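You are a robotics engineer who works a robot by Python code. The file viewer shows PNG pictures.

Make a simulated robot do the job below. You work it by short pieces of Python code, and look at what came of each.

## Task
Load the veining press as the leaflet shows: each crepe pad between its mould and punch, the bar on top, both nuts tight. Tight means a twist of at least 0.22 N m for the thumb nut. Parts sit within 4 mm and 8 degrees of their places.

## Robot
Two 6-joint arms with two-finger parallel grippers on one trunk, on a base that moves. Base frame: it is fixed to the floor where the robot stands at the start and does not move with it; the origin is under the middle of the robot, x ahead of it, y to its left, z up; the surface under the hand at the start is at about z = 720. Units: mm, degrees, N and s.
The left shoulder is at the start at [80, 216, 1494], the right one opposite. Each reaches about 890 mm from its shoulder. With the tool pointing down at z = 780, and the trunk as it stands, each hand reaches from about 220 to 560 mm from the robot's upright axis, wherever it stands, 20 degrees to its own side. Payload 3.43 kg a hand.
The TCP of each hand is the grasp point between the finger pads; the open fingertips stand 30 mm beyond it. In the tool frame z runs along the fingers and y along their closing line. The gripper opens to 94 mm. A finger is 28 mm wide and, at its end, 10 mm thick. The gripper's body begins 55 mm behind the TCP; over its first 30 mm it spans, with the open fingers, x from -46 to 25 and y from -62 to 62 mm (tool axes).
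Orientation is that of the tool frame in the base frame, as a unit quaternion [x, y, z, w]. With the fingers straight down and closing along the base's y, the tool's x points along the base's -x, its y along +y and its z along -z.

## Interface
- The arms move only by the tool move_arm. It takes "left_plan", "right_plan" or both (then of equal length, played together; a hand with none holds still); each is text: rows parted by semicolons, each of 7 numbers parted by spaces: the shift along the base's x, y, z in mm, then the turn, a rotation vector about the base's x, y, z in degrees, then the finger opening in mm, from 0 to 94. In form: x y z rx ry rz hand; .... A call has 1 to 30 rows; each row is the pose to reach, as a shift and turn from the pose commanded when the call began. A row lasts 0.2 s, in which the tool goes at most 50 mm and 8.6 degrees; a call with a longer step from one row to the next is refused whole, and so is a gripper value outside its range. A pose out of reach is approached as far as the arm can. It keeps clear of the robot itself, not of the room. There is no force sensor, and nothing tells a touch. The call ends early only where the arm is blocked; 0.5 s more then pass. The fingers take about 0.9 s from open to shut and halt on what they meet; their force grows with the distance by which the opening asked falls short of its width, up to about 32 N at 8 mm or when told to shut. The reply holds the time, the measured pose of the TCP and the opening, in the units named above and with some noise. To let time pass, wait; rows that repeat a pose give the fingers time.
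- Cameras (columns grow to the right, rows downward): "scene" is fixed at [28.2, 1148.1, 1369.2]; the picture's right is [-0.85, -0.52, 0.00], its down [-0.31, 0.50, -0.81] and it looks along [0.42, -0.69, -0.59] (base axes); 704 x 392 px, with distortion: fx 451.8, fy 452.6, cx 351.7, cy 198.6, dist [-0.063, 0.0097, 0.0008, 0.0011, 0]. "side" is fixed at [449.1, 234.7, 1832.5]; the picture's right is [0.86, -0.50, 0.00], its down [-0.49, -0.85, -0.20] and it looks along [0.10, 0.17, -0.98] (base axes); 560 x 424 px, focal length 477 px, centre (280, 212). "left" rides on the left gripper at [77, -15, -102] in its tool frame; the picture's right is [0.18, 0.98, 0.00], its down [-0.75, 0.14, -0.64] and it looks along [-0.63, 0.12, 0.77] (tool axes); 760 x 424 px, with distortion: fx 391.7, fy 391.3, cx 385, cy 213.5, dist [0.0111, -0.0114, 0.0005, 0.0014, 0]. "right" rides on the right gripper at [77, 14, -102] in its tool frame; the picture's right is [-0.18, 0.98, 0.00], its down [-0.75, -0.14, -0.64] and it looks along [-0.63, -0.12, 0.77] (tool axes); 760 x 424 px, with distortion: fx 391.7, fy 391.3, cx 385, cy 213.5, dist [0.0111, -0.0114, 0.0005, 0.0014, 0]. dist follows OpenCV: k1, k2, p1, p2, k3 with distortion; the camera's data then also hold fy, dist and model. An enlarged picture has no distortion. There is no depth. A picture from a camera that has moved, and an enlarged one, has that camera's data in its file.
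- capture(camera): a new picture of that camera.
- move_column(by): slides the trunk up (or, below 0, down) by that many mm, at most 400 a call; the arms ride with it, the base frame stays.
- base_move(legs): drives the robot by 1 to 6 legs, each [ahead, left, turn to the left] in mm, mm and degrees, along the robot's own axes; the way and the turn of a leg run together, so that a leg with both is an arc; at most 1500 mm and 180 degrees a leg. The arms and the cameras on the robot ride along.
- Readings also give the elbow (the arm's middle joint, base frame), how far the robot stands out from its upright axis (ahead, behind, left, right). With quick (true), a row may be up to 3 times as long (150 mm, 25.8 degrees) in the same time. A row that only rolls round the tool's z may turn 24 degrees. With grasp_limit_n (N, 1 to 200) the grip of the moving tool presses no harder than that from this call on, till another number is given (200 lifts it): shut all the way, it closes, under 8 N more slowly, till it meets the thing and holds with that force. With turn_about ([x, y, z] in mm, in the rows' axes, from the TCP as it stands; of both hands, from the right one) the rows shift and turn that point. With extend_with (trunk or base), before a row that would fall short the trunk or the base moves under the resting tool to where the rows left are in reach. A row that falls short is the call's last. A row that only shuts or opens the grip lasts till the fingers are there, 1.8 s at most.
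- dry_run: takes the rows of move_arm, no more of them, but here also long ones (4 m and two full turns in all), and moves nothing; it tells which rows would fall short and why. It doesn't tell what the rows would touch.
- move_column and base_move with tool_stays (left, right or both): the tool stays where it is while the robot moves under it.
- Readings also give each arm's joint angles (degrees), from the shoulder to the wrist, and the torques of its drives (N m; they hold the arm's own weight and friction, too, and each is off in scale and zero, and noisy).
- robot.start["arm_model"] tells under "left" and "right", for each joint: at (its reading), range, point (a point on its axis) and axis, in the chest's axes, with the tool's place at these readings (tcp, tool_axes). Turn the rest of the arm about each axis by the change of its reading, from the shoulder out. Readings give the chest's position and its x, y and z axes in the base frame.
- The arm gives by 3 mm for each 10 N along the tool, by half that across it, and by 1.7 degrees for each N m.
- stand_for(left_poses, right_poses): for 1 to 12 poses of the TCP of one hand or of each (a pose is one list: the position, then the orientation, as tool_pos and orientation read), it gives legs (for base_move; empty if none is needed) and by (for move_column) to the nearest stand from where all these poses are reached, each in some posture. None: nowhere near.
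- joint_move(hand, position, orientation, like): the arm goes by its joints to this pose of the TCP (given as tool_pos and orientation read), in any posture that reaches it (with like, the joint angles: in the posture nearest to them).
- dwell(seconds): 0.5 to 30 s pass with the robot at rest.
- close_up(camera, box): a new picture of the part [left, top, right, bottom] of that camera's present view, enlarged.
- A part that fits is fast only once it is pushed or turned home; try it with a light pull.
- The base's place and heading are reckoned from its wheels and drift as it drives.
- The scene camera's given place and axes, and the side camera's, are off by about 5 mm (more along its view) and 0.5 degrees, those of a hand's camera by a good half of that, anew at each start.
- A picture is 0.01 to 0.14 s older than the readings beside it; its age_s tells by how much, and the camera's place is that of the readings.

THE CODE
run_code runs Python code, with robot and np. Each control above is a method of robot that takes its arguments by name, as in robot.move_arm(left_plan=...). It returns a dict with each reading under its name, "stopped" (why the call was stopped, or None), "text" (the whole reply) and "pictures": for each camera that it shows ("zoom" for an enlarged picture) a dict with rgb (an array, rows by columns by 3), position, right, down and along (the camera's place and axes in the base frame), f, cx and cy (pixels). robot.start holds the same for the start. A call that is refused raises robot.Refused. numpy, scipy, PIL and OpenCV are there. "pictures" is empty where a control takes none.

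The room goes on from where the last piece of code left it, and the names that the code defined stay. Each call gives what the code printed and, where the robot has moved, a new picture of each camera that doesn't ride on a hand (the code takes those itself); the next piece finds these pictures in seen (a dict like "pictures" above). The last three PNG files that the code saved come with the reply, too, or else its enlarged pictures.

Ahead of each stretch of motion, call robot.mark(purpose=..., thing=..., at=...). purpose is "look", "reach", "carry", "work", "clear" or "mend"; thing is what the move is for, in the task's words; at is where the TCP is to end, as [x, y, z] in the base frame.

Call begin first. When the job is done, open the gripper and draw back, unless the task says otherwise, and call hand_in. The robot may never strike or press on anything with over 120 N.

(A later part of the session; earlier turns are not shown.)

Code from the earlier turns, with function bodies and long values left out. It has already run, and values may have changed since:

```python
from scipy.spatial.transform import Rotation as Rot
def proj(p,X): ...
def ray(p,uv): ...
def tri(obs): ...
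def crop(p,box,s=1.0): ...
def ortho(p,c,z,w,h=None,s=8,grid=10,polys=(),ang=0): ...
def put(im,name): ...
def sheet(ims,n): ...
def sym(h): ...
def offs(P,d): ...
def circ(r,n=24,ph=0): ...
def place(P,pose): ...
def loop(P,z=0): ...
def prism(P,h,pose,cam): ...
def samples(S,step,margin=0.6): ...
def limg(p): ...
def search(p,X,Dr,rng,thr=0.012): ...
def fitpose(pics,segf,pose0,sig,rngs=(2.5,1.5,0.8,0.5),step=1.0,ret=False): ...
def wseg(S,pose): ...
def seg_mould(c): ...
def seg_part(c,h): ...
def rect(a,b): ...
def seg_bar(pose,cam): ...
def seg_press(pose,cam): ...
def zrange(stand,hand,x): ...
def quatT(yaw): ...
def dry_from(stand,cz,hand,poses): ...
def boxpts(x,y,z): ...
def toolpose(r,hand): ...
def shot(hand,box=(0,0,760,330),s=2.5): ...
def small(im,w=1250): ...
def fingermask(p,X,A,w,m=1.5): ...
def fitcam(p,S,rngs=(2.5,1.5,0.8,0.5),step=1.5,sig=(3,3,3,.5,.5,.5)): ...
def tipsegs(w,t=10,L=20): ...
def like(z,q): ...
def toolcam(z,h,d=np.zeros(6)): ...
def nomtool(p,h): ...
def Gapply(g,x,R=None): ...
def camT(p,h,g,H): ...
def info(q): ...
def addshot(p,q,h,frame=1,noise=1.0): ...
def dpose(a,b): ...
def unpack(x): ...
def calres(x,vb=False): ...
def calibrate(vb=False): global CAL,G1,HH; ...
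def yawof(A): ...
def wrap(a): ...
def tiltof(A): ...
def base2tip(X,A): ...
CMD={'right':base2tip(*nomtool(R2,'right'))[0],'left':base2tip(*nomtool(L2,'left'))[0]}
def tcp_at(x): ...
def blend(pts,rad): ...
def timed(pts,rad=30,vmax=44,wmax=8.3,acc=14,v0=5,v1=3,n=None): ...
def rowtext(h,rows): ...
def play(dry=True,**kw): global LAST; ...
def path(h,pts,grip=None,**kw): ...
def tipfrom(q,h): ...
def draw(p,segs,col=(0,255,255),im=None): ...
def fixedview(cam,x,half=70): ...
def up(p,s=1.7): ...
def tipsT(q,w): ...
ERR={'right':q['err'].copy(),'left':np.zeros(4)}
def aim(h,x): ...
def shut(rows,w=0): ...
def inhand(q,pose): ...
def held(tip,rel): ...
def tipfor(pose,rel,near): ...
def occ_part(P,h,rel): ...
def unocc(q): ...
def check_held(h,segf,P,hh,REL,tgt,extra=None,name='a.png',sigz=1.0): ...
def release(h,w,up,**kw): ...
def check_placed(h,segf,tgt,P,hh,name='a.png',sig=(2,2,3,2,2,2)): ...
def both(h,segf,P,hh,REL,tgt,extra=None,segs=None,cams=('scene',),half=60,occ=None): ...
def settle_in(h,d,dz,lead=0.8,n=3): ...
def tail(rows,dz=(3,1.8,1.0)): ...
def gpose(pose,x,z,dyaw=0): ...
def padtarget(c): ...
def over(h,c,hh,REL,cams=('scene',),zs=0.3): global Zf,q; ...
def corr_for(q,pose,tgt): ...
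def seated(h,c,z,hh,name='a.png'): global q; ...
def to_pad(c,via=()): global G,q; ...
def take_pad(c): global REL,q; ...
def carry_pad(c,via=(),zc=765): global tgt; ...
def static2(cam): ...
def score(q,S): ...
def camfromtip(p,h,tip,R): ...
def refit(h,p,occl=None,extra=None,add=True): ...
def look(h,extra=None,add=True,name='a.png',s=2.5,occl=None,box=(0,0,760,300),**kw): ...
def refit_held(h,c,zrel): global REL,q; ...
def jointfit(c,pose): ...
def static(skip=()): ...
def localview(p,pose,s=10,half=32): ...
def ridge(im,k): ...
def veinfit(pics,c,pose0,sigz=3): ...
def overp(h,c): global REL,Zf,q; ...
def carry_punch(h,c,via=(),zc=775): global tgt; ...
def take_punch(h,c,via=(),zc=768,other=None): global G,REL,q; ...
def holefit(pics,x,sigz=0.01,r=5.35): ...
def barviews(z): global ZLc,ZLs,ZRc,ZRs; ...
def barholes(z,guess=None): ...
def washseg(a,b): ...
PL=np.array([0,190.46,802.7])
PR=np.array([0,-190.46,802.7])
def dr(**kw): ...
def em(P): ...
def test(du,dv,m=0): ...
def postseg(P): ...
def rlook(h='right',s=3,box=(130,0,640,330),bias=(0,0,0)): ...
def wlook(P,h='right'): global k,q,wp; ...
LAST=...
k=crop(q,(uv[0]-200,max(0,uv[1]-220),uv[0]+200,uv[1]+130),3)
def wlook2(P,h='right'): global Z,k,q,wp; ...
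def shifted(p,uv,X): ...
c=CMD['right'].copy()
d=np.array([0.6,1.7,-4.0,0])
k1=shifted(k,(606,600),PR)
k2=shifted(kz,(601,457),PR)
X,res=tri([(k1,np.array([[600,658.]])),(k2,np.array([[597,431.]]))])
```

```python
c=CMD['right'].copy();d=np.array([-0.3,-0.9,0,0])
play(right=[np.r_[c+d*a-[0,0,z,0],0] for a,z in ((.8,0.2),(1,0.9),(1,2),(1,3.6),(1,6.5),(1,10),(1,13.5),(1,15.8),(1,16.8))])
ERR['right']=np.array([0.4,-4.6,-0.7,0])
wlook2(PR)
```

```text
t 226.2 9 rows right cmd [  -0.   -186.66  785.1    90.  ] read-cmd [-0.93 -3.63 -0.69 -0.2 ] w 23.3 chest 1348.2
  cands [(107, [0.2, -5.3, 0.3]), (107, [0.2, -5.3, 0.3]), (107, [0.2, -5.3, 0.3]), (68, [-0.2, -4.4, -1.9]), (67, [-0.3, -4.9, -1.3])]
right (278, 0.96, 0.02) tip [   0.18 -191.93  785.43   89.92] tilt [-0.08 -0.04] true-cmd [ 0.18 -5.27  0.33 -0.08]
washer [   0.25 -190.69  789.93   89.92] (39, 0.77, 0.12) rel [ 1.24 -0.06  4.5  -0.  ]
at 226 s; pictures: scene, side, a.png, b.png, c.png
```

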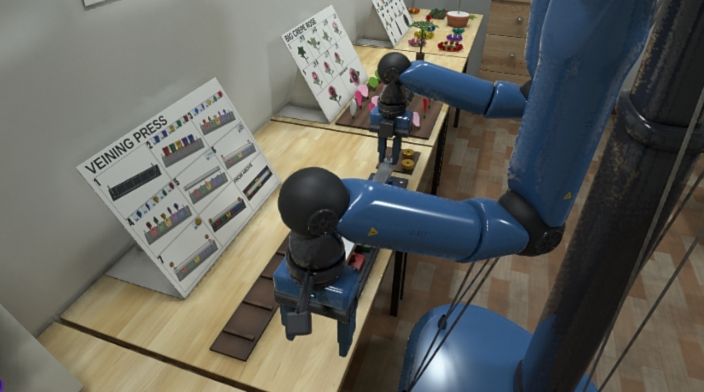

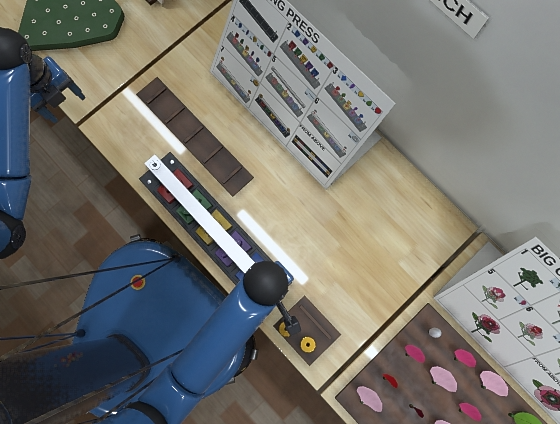

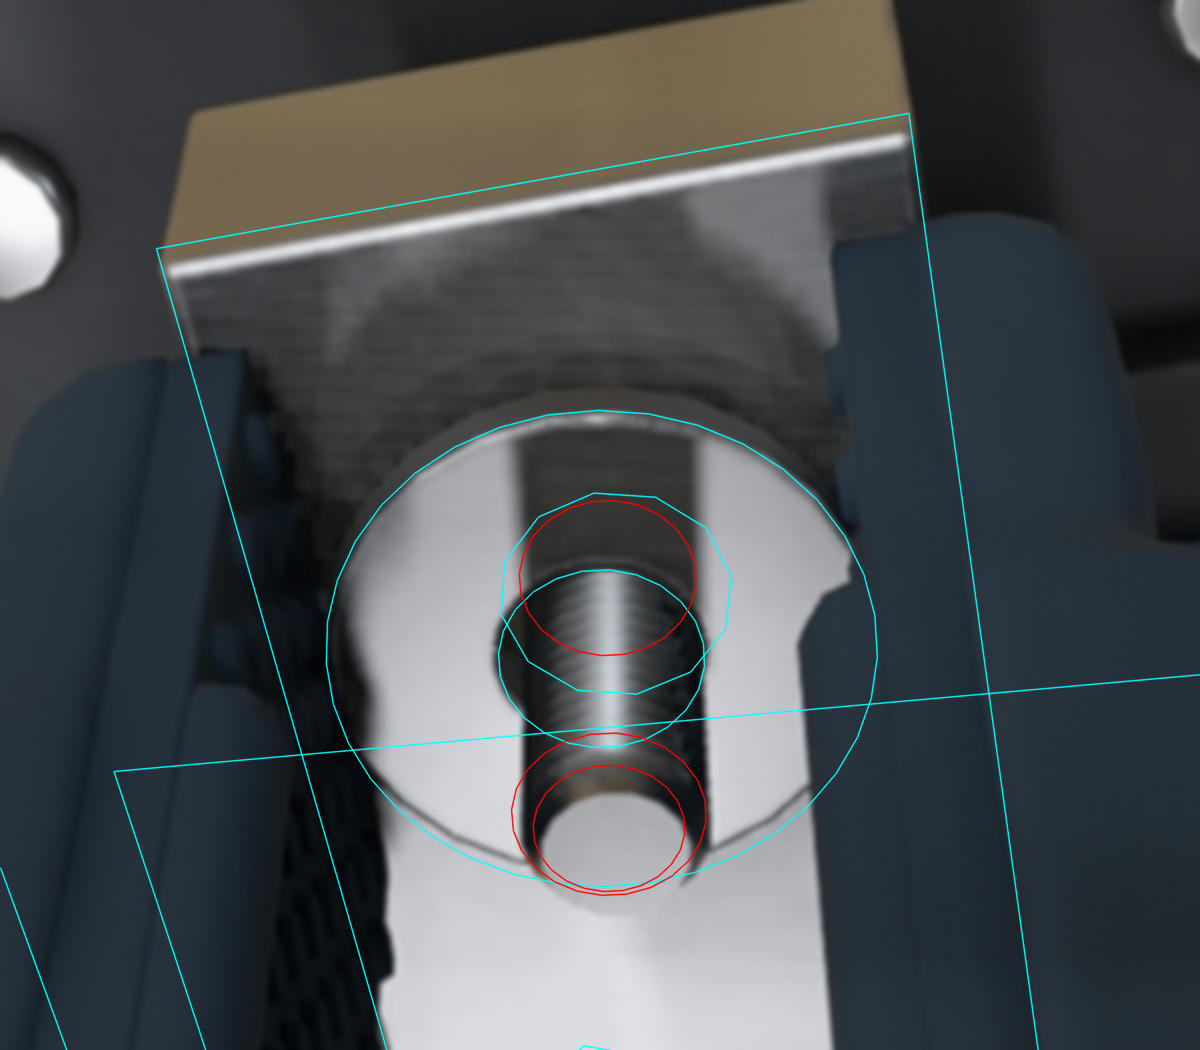

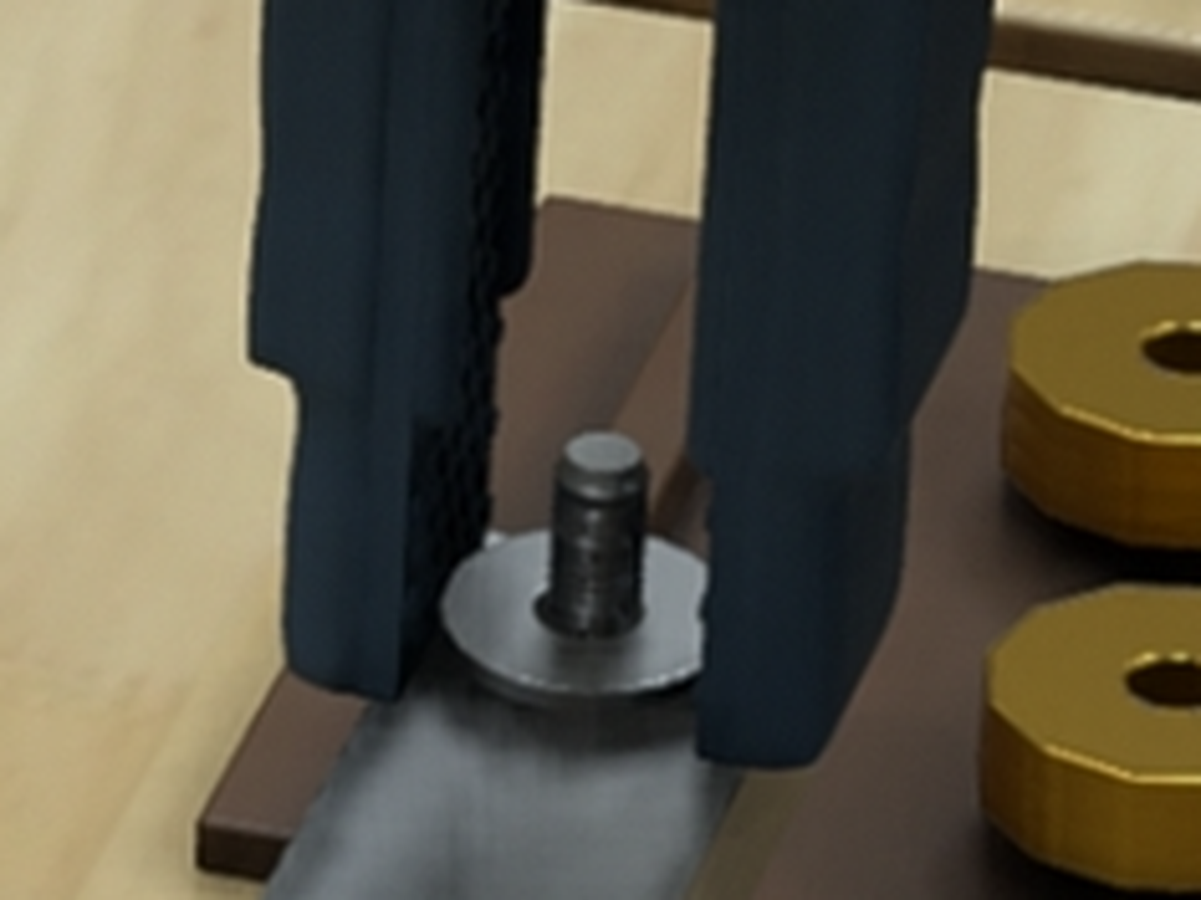

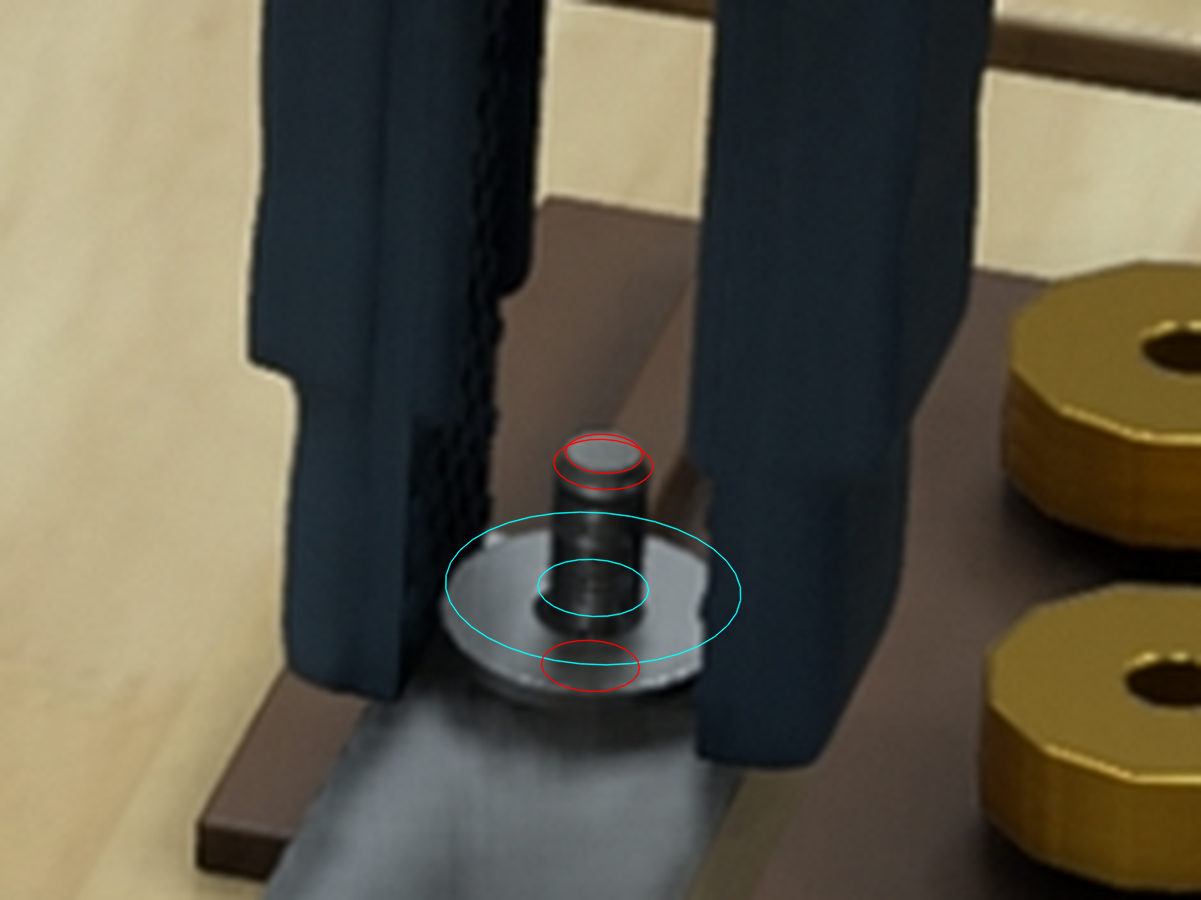

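```python
c=CMD['right'].copy()
robot.mark(purpose='clear',thing='second washer',at=tcp_at(c+[0,0,35,0]))
play(right=[np.r_[c,44]])
ERR['right']=np.array([0.3,-4.6,-0.8,0])
q=look('right',s=2.5,add=False,box=(0,0,760,330),name='a.png')
N1=np.array([-32.05,-281.2,735.4]);N2=np.array([-20.1,-338.6,735.4])
put(ortho(q,N1[:2],735.4,50,50,s=16,polys=[circ(16.5,12)+N1[:2]]),'b.png')
Z=fixedview('scene',(N1+N2)/2,30);uv=proj(Z,(N1+N2)/2)[0];H,W=Z['rgb'].shape[:2];kz=crop(Z,(uv[0]-W/6,uv[1]-W/8,uv[0]+W/6,uv[1]+W/8),1200/(W/3))
put(draw(kz,np.r_[wseg(prism(circ(16.5,12),11,np.r_[N1,0],kz),np.r_[N1,0]),wseg(prism(circ(16.5,12),11,np.r_[N2,0],kz),np.r_[N2,0])]),'c.png')
```

```text
t 226.9 1 rows right cmd [  -0.   -186.66  785.1    90.  ] read-cmd [-0.87 -3.6  -0.99 -0.2 ] w 44.2 chest 1348.2
  cands [(172, [0.3, -6.0, -0.2]), (155, [0.3, -5.2, -0.1]), (153, [0.3, -5.2, -0.1]), (118, [0.3, -4.2, -0.1]), (115, [0.2, -5.5, -0.3])]
right (476, 0.87, 0.06) tip [   0.33 -192.65  784.87   89.81] tilt [-0.3 -0. ] true-cmd [ 0.33 -5.99 -0.23 -0.19]
at 227 s; pictures: scene, side, a.png, b.png, c.png
```

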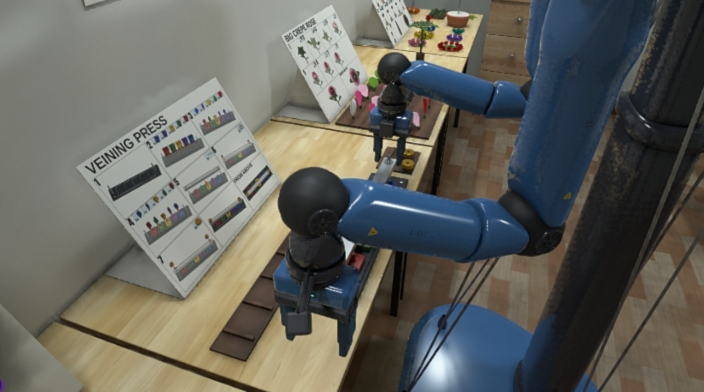

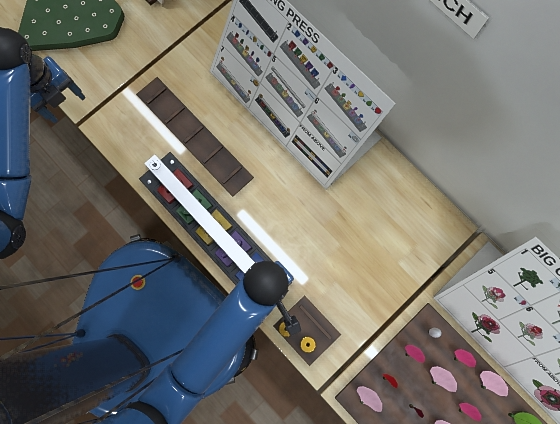

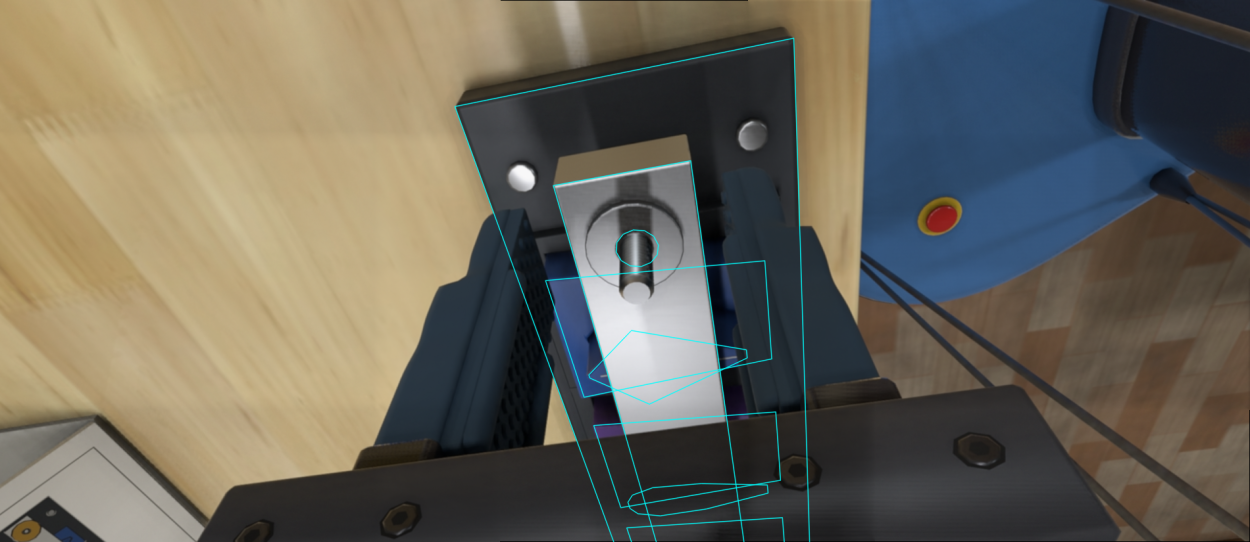

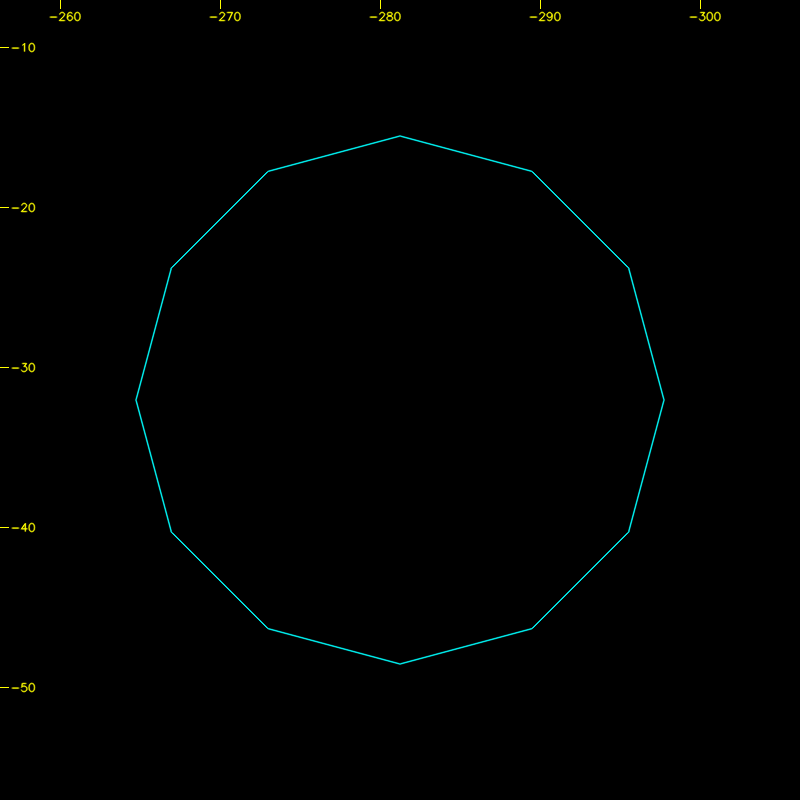

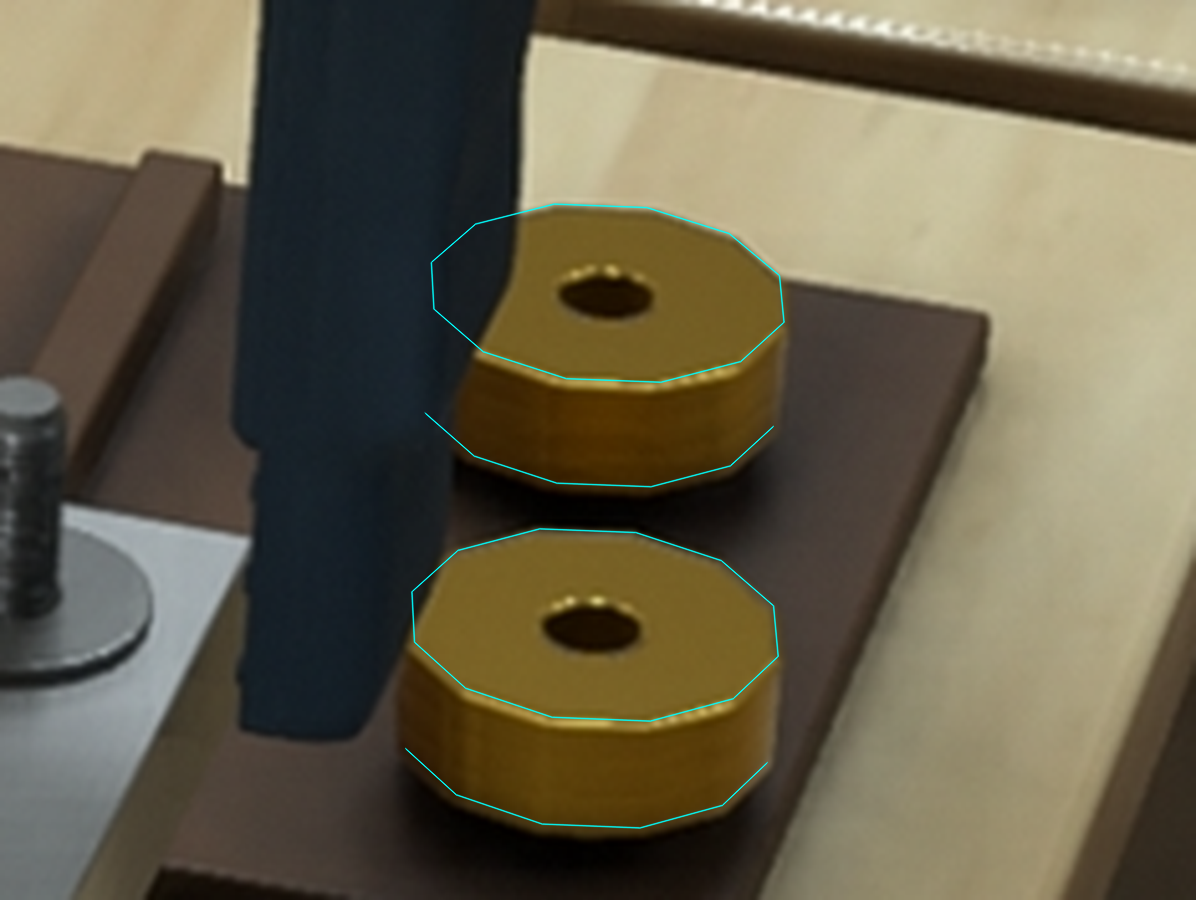

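```python
ERR['right']=np.array([0.1,-4.0,-0.7,0])
c=CMD['right'].copy();g=aim('right',[N1[0],N1[1],723.3,105])
rows=tail(path('right',[c+[0,-32,16,0],g+[0,0,58,0],g+[0,0,5.8,0]],rad=25));print(np.round(rows,0)[:,:4].tolist())
robot.mark(purpose='reach',thing='first thumb nut',at=tcp_at(g))
play(right=rows)
NUT=circ(16.7,12)
def nutseg(pose,cam):return prism(NUT,11.3,pose,cam)
def nuttop(a,b):return loop(circ(16.4,12))
q=look('right',s=3,add=False,box=(150,0,620,300),name=None,extra=np.r_[wseg(nuttop(0,0),np.r_[N1,0]),wseg(nuttop(0,0),np.r_[N2,0])])
npz,st=fitpose([q],nuttop,np.r_[N1,0],[3,3,0.05,5],step=0.5);print('nut',npz,st,'rel',inhand(q,npz))
put(small(draw(q,np.r_[wseg(nutseg(npz,q),npz),tipsT(q,44),q['S']])),'a.png')
Z=fixedview('scene',N1,30);uv=proj(Z,N1)[0];H,W=Z['rgb'].shape[:2];kz=crop(Z,(uv[0]-W/6,uv[1]-W/8,uv[0]+W/6,uv[1]+W/8),1200/(W/3))
put(draw(kz,tipsT(q,44)),'b.png')
```

```text
[[-0.0, -196.0, 790.0, 90.0], [-3.0, -217.0, 796.0, 91.0], [-13.0, -242.0, 793.0, 96.0], [-25.0, -264.0, 786.0, 101.0], [-31.0, -275.0, 770.0, 105.0], [-32.0, -277.0, 750.0, 105.0], [-32.0, -277.0, 736.0, 105.0], [-32.0, -277.0, 730.0, 105.0], [-32.0, -277.0, 727.0, 105.0], [-32.0, -277.0, 725.0, 105.0], [-32.0, -277.0, 724.0, 105.0]]
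t 229.6 11 rows right cmd [ -32.15 -277.2   724.    105.  ] read-cmd [-1.86 -3.86 -0.65  0.14] w 44.2 chest 1348.2
  cands [(185, [0.2, -5.3, -2.2]), (181, [0.4, -5.2, -2.8]), (115, [0.2, -3.4, -2.2]), (114, [0.2, -3.3, -2.2]), (99, [-0.0, -2.9, -3.2])]
right (287, 0.89, 0.05) tip [ -31.94 -282.51  721.77  105.04] tilt [-0.07 -0.49] true-cmd [ 0.21 -5.31 -2.23  0.04]
nut [ -32.26 -280.97  735.41    0.82] (168, 0.92, 0.05) rel [   1.57   -0.09   13.64 -104.22]
at 230 s; pictures: scene, side, a.png, b.png
```

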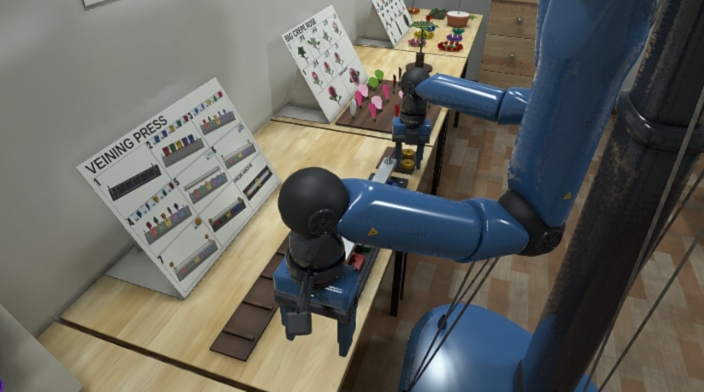

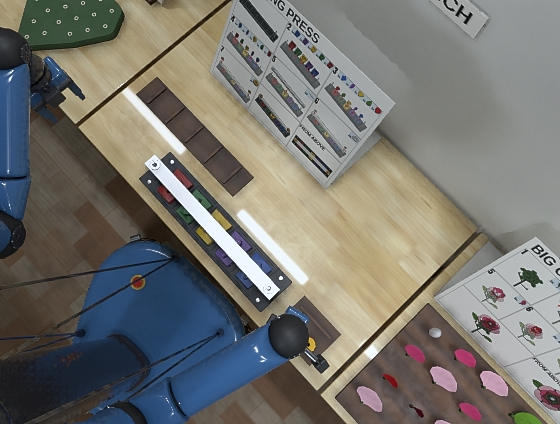

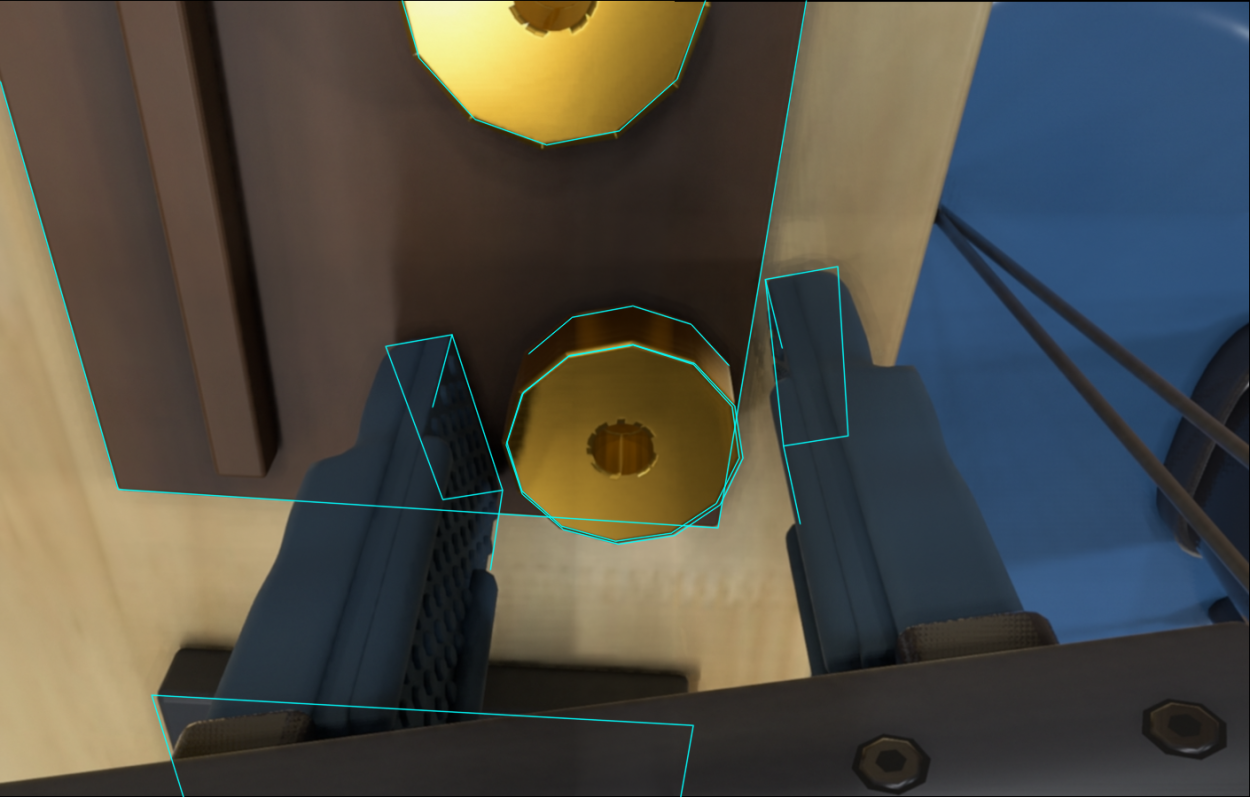

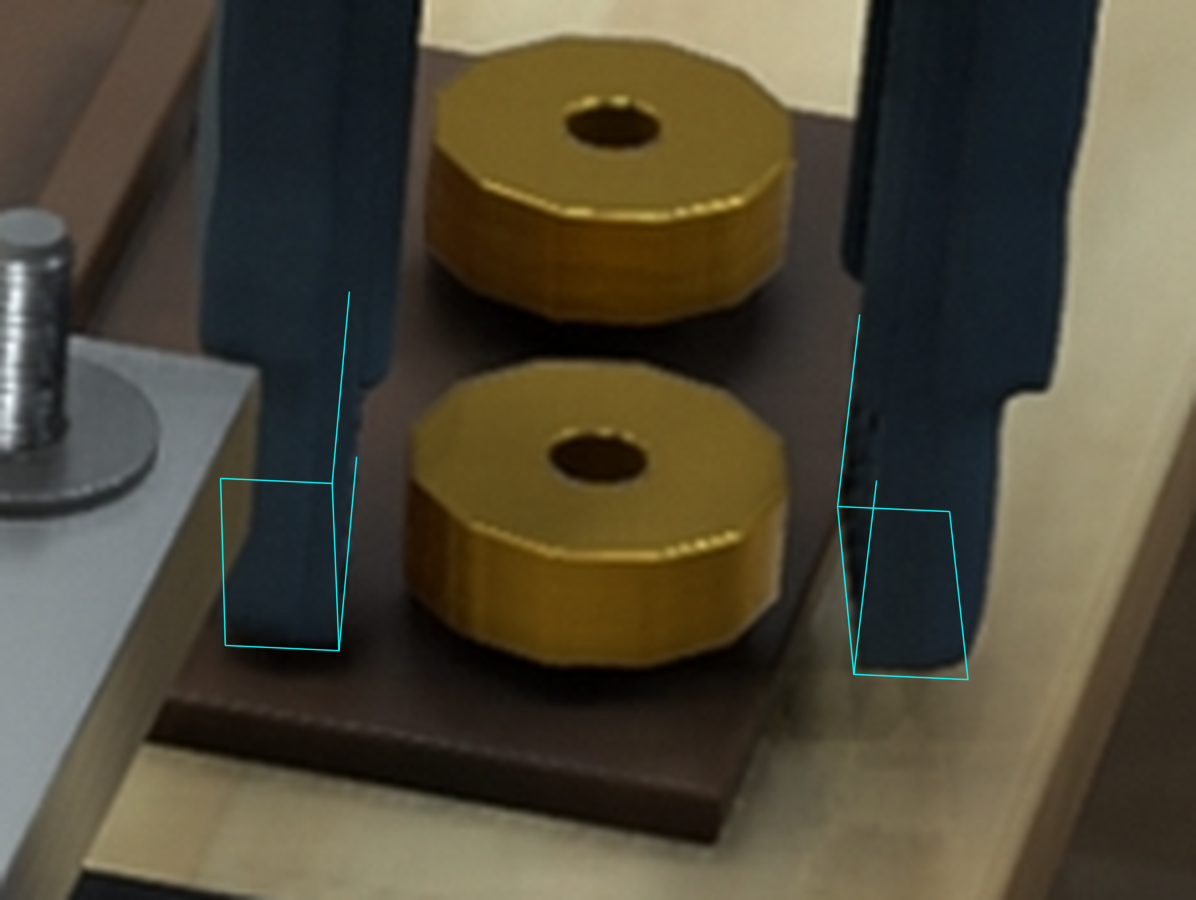

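```python
c=CMD['right'].copy();d=np.array([-0.3,0.9,0.3,0.5])
play(right=[np.r_[c+d,40],np.r_[c+d,0]],grasp_limit_n=20)
ERR['right']=np.array([0.2,-4.4,-1.5,0])
q=look('right',s=3,add=False,box=(150,0,620,300),name=None,extra=np.r_[wseg(nuttop(0,0),np.r_[N2,0])],occl=occ_part(NUT,16,np.array([0.5,0,12.5,0])))
npz,st=fitpose([unocc(q)],nuttop,np.r_[N1,0.5],[3,3,0.05,5],step=0.5);print('nut',npz,st,'rel',inhand(q,npz))
put(small(draw(q,np.r_[wseg(nutseg(npz,q),npz),q['S']])),'a.png')
Z=fixedview('scene',N1,30);uv=proj(Z,N1)[0];H,W=Z['rgb'].shape[:2];kz=crop(Z,(uv[0]-W/6,uv[1]-W/8,uv[0]+W/6,uv[1]+W/8),1200/(W/3))
put(draw(kz,np.r_[tipsT(q,LAST['right_grip_width']),wseg(nutseg(npz,kz),npz)]),'b.png')
```

```text
t 230.6 2 rows right cmd [ -32.45 -276.3   724.3   105.5 ] read-cmd [-1.38 -3.59 -0.85  0.05] w 32.2 chest 1348.2
  cands [(100, [0.5, -4.7, -1.4]), (98, [0.4, -4.4, -2.3]), (98, [0.4, -4.4, -2.3]), (96, [0.4, -4.5, -2.1]), (84, [0.4, -4.7, -1.4])]
right (177, 0.92, 0.04) tip [ -31.9  -281.04  722.88  105.3 ] tilt [-0.28 -0.06] true-cmd [ 0.55 -4.74 -1.42 -0.2 ]
nut [ -32.27 -280.41  735.42    0.44] (105, 0.85, 0.09) rel [   0.7     0.19   12.54 -104.87]
at 231 s; pictures: scene, side, a.png, b.png
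```

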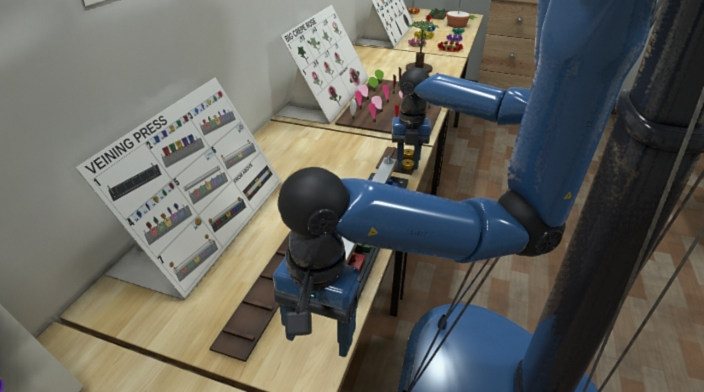

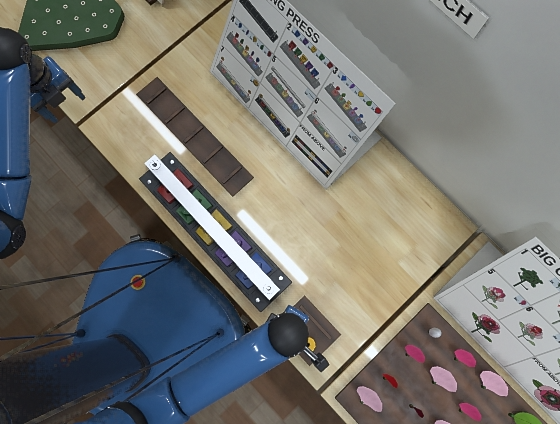

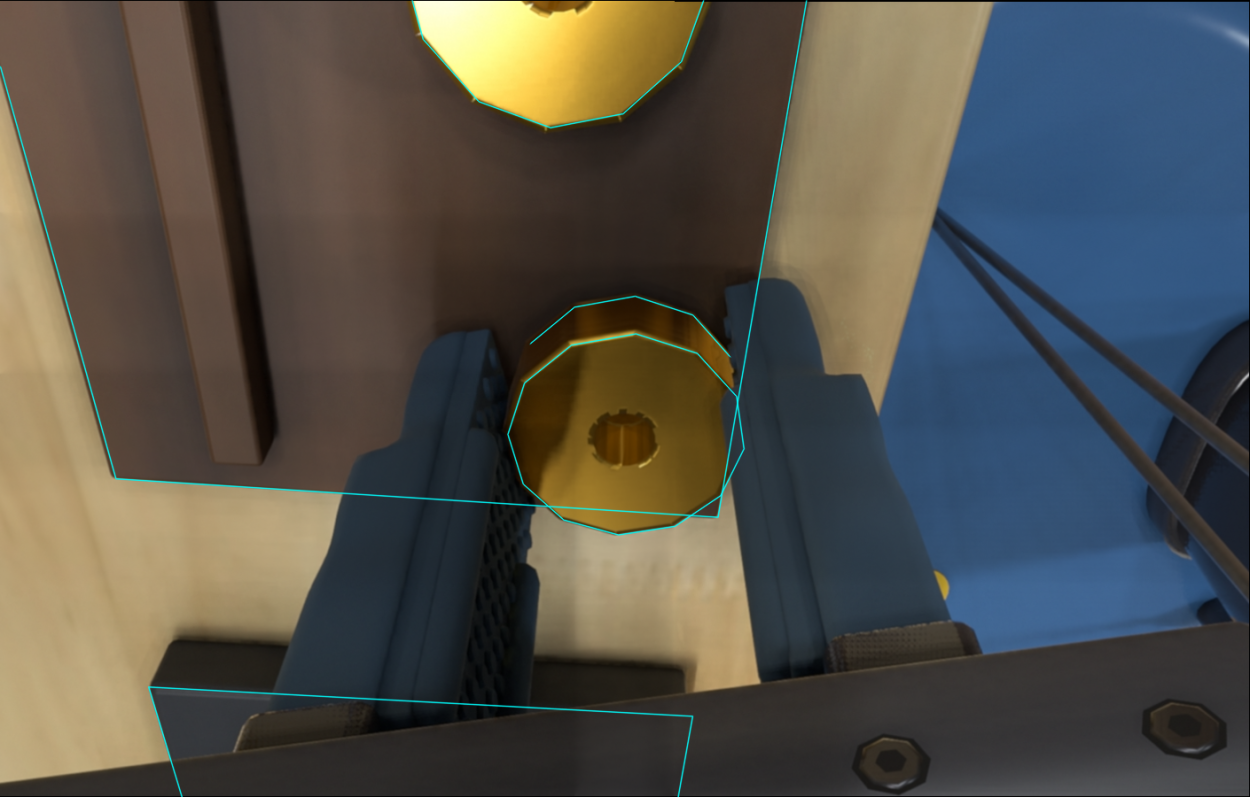

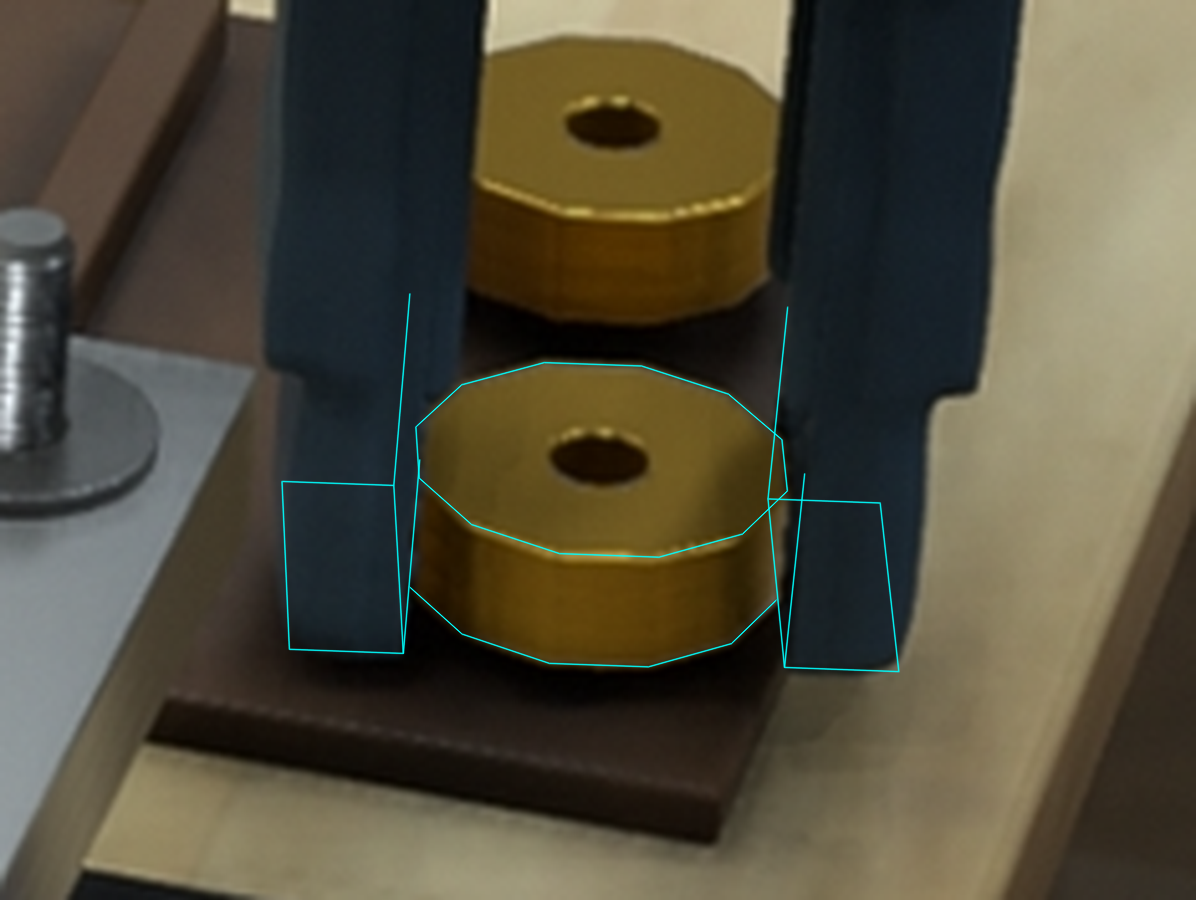

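```python
RELN=np.array([0.5,0.15,12.5,-105.0]);NH=16.5
ERR['right']=np.array([0.7,-3.0,-1.0,0])
def ntip(P,zb,yaw,rel=None):
    rel=RELN if rel is None else rel
    return np.r_[np.array([P[0],P[1],zb+NH])-Rot.from_euler('z',yaw,degrees=True).apply(rel[:3]),yaw]
g=aim('right',ntip(PL,802.7+9,220));c=CMD['right'].copy();print(g)
rows=tail(path('right',[c+[0,0,55,4],[-28,-235,831,125],[g[0]-2,g[1]-25,831,217],g+[0,0,3,0]],rad=40),(2,1));print(np.round(rows,0)[:,:4].tolist())
robot.mark(purpose='carry',thing='first thumb nut to the left post',at=tcp_at(g-[0,0,11,0]))
play(right=rows)
print(LAST['right_joint angles'],LAST['right_joint torques'])
def nlook(P,h='right',box=(100,0,660,330)):
    global q,npz,k
    q=look(h,s=3,add=False,box=box,occl=occ_part(NUT,16,RELN),name=None)
    npz,st=fitpose([unocc(q)],nuttop,held(q['tip'],RELN),[3,3,0.05,5],step=0.5);print('nut',npz,st,'rel',inhand(q,npz),'off',npz[:3]-P-[0,0,NH])
    im=draw(q,np.r_[wseg(nutseg(npz,q),npz),q['S']]);put(small(draw(q,postseg(P),(255,0,0),im)),'a.png')
    uv=proj(q,npz[:3])[0];k=crop(q,(uv[0]-240,max(0,uv[1]-300),uv[0]+240,uv[1]+150),2.5)
    im=draw(k,np.r_[wseg(nutseg(npz,q),npz),q['S']]);im=draw(k,postseg(P),(255,0,0),im);put(im,'b.png')
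nlook(PL)
Z=fixedview('side',[0,190,810],45);put(small(draw(Z,np.r_[wseg(nutseg(npz,Z),npz),postseg(PL)])),'c.png')
```

```text
[ -0.41 193.9  816.7  220.  ]
[[-32.0, -276.0, 736.0, 106.0], [-32.0, -275.0, 760.0, 109.0], [-31.0, -264.0, 793.0, 114.0], [-30.0, -249.0, 813.0, 120.0], [-27.0, -224.0, 827.0, 127.0], [-25.0, -190.0, 831.0, 135.0], [-23.0, -155.0, 831.0, 143.0], [-21.0, -119.0, 831.0, 151.0], [-18.0, -84.0, 831.0, 159.0], [-16.0, -49.0, 831.0, 167.0], [-14.0, -13.0, 831.0, 176.0], [-12.0, 22.0, 831.0, 184.0], [-9.0, 58.0, 831.0, 192.0], [-7.0, 93.0, 831.0, 200.0], [-5.0, 125.0, 831.0, 207.0], [-3.0, 152.0, 830.0, 213.0], [-2.0, 173.0, 827.0, 217.0], [-1.0, 188.0, 823.0, 219.0], [-0.0, 194.0, 820.0, 220.0], [-0.0, 194.0, 818.0, 220.0], [-0.0, 194.0, 817.0, 220.0]]
t 235.3 21 rows right cmd [ -0.41 193.9  816.7  220.  ] read-cmd [ 0.26 -3.26 -1.52 -0.03] w 32.1 chest 1348.2
[-52.8, 22.7, 0.0, 78.6, -0.1, -101.4, -163.3] [-0.77, 17.47, 0.25, 7.61, 0.08, 0.13, -0.04]
  cands [(273, [1.1, -3.7, -2.2]), (265, [1.6, -3.0, 0.6]), (247, [1.2, -3.0, -1.8]), (246, [0.8, -3.7, -2.3]), (245, [0.8, -3.7, -2.3])]
right (707, 0.86, 0.07) tip [   0.69  190.19  814.53 -139.89] tilt [-0.19  0.69] true-cmd [ 1.1  -3.7  -2.17  0.11]
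nut [   0.63  189.5   827.04 -245.96] (102, 0.69, 0.09) rel [   0.49    0.5    12.51 -106.07] off [ 0.63 -0.96  7.84]
at 235 s; pictures: scene, side, a.png, b.png, c.png
```

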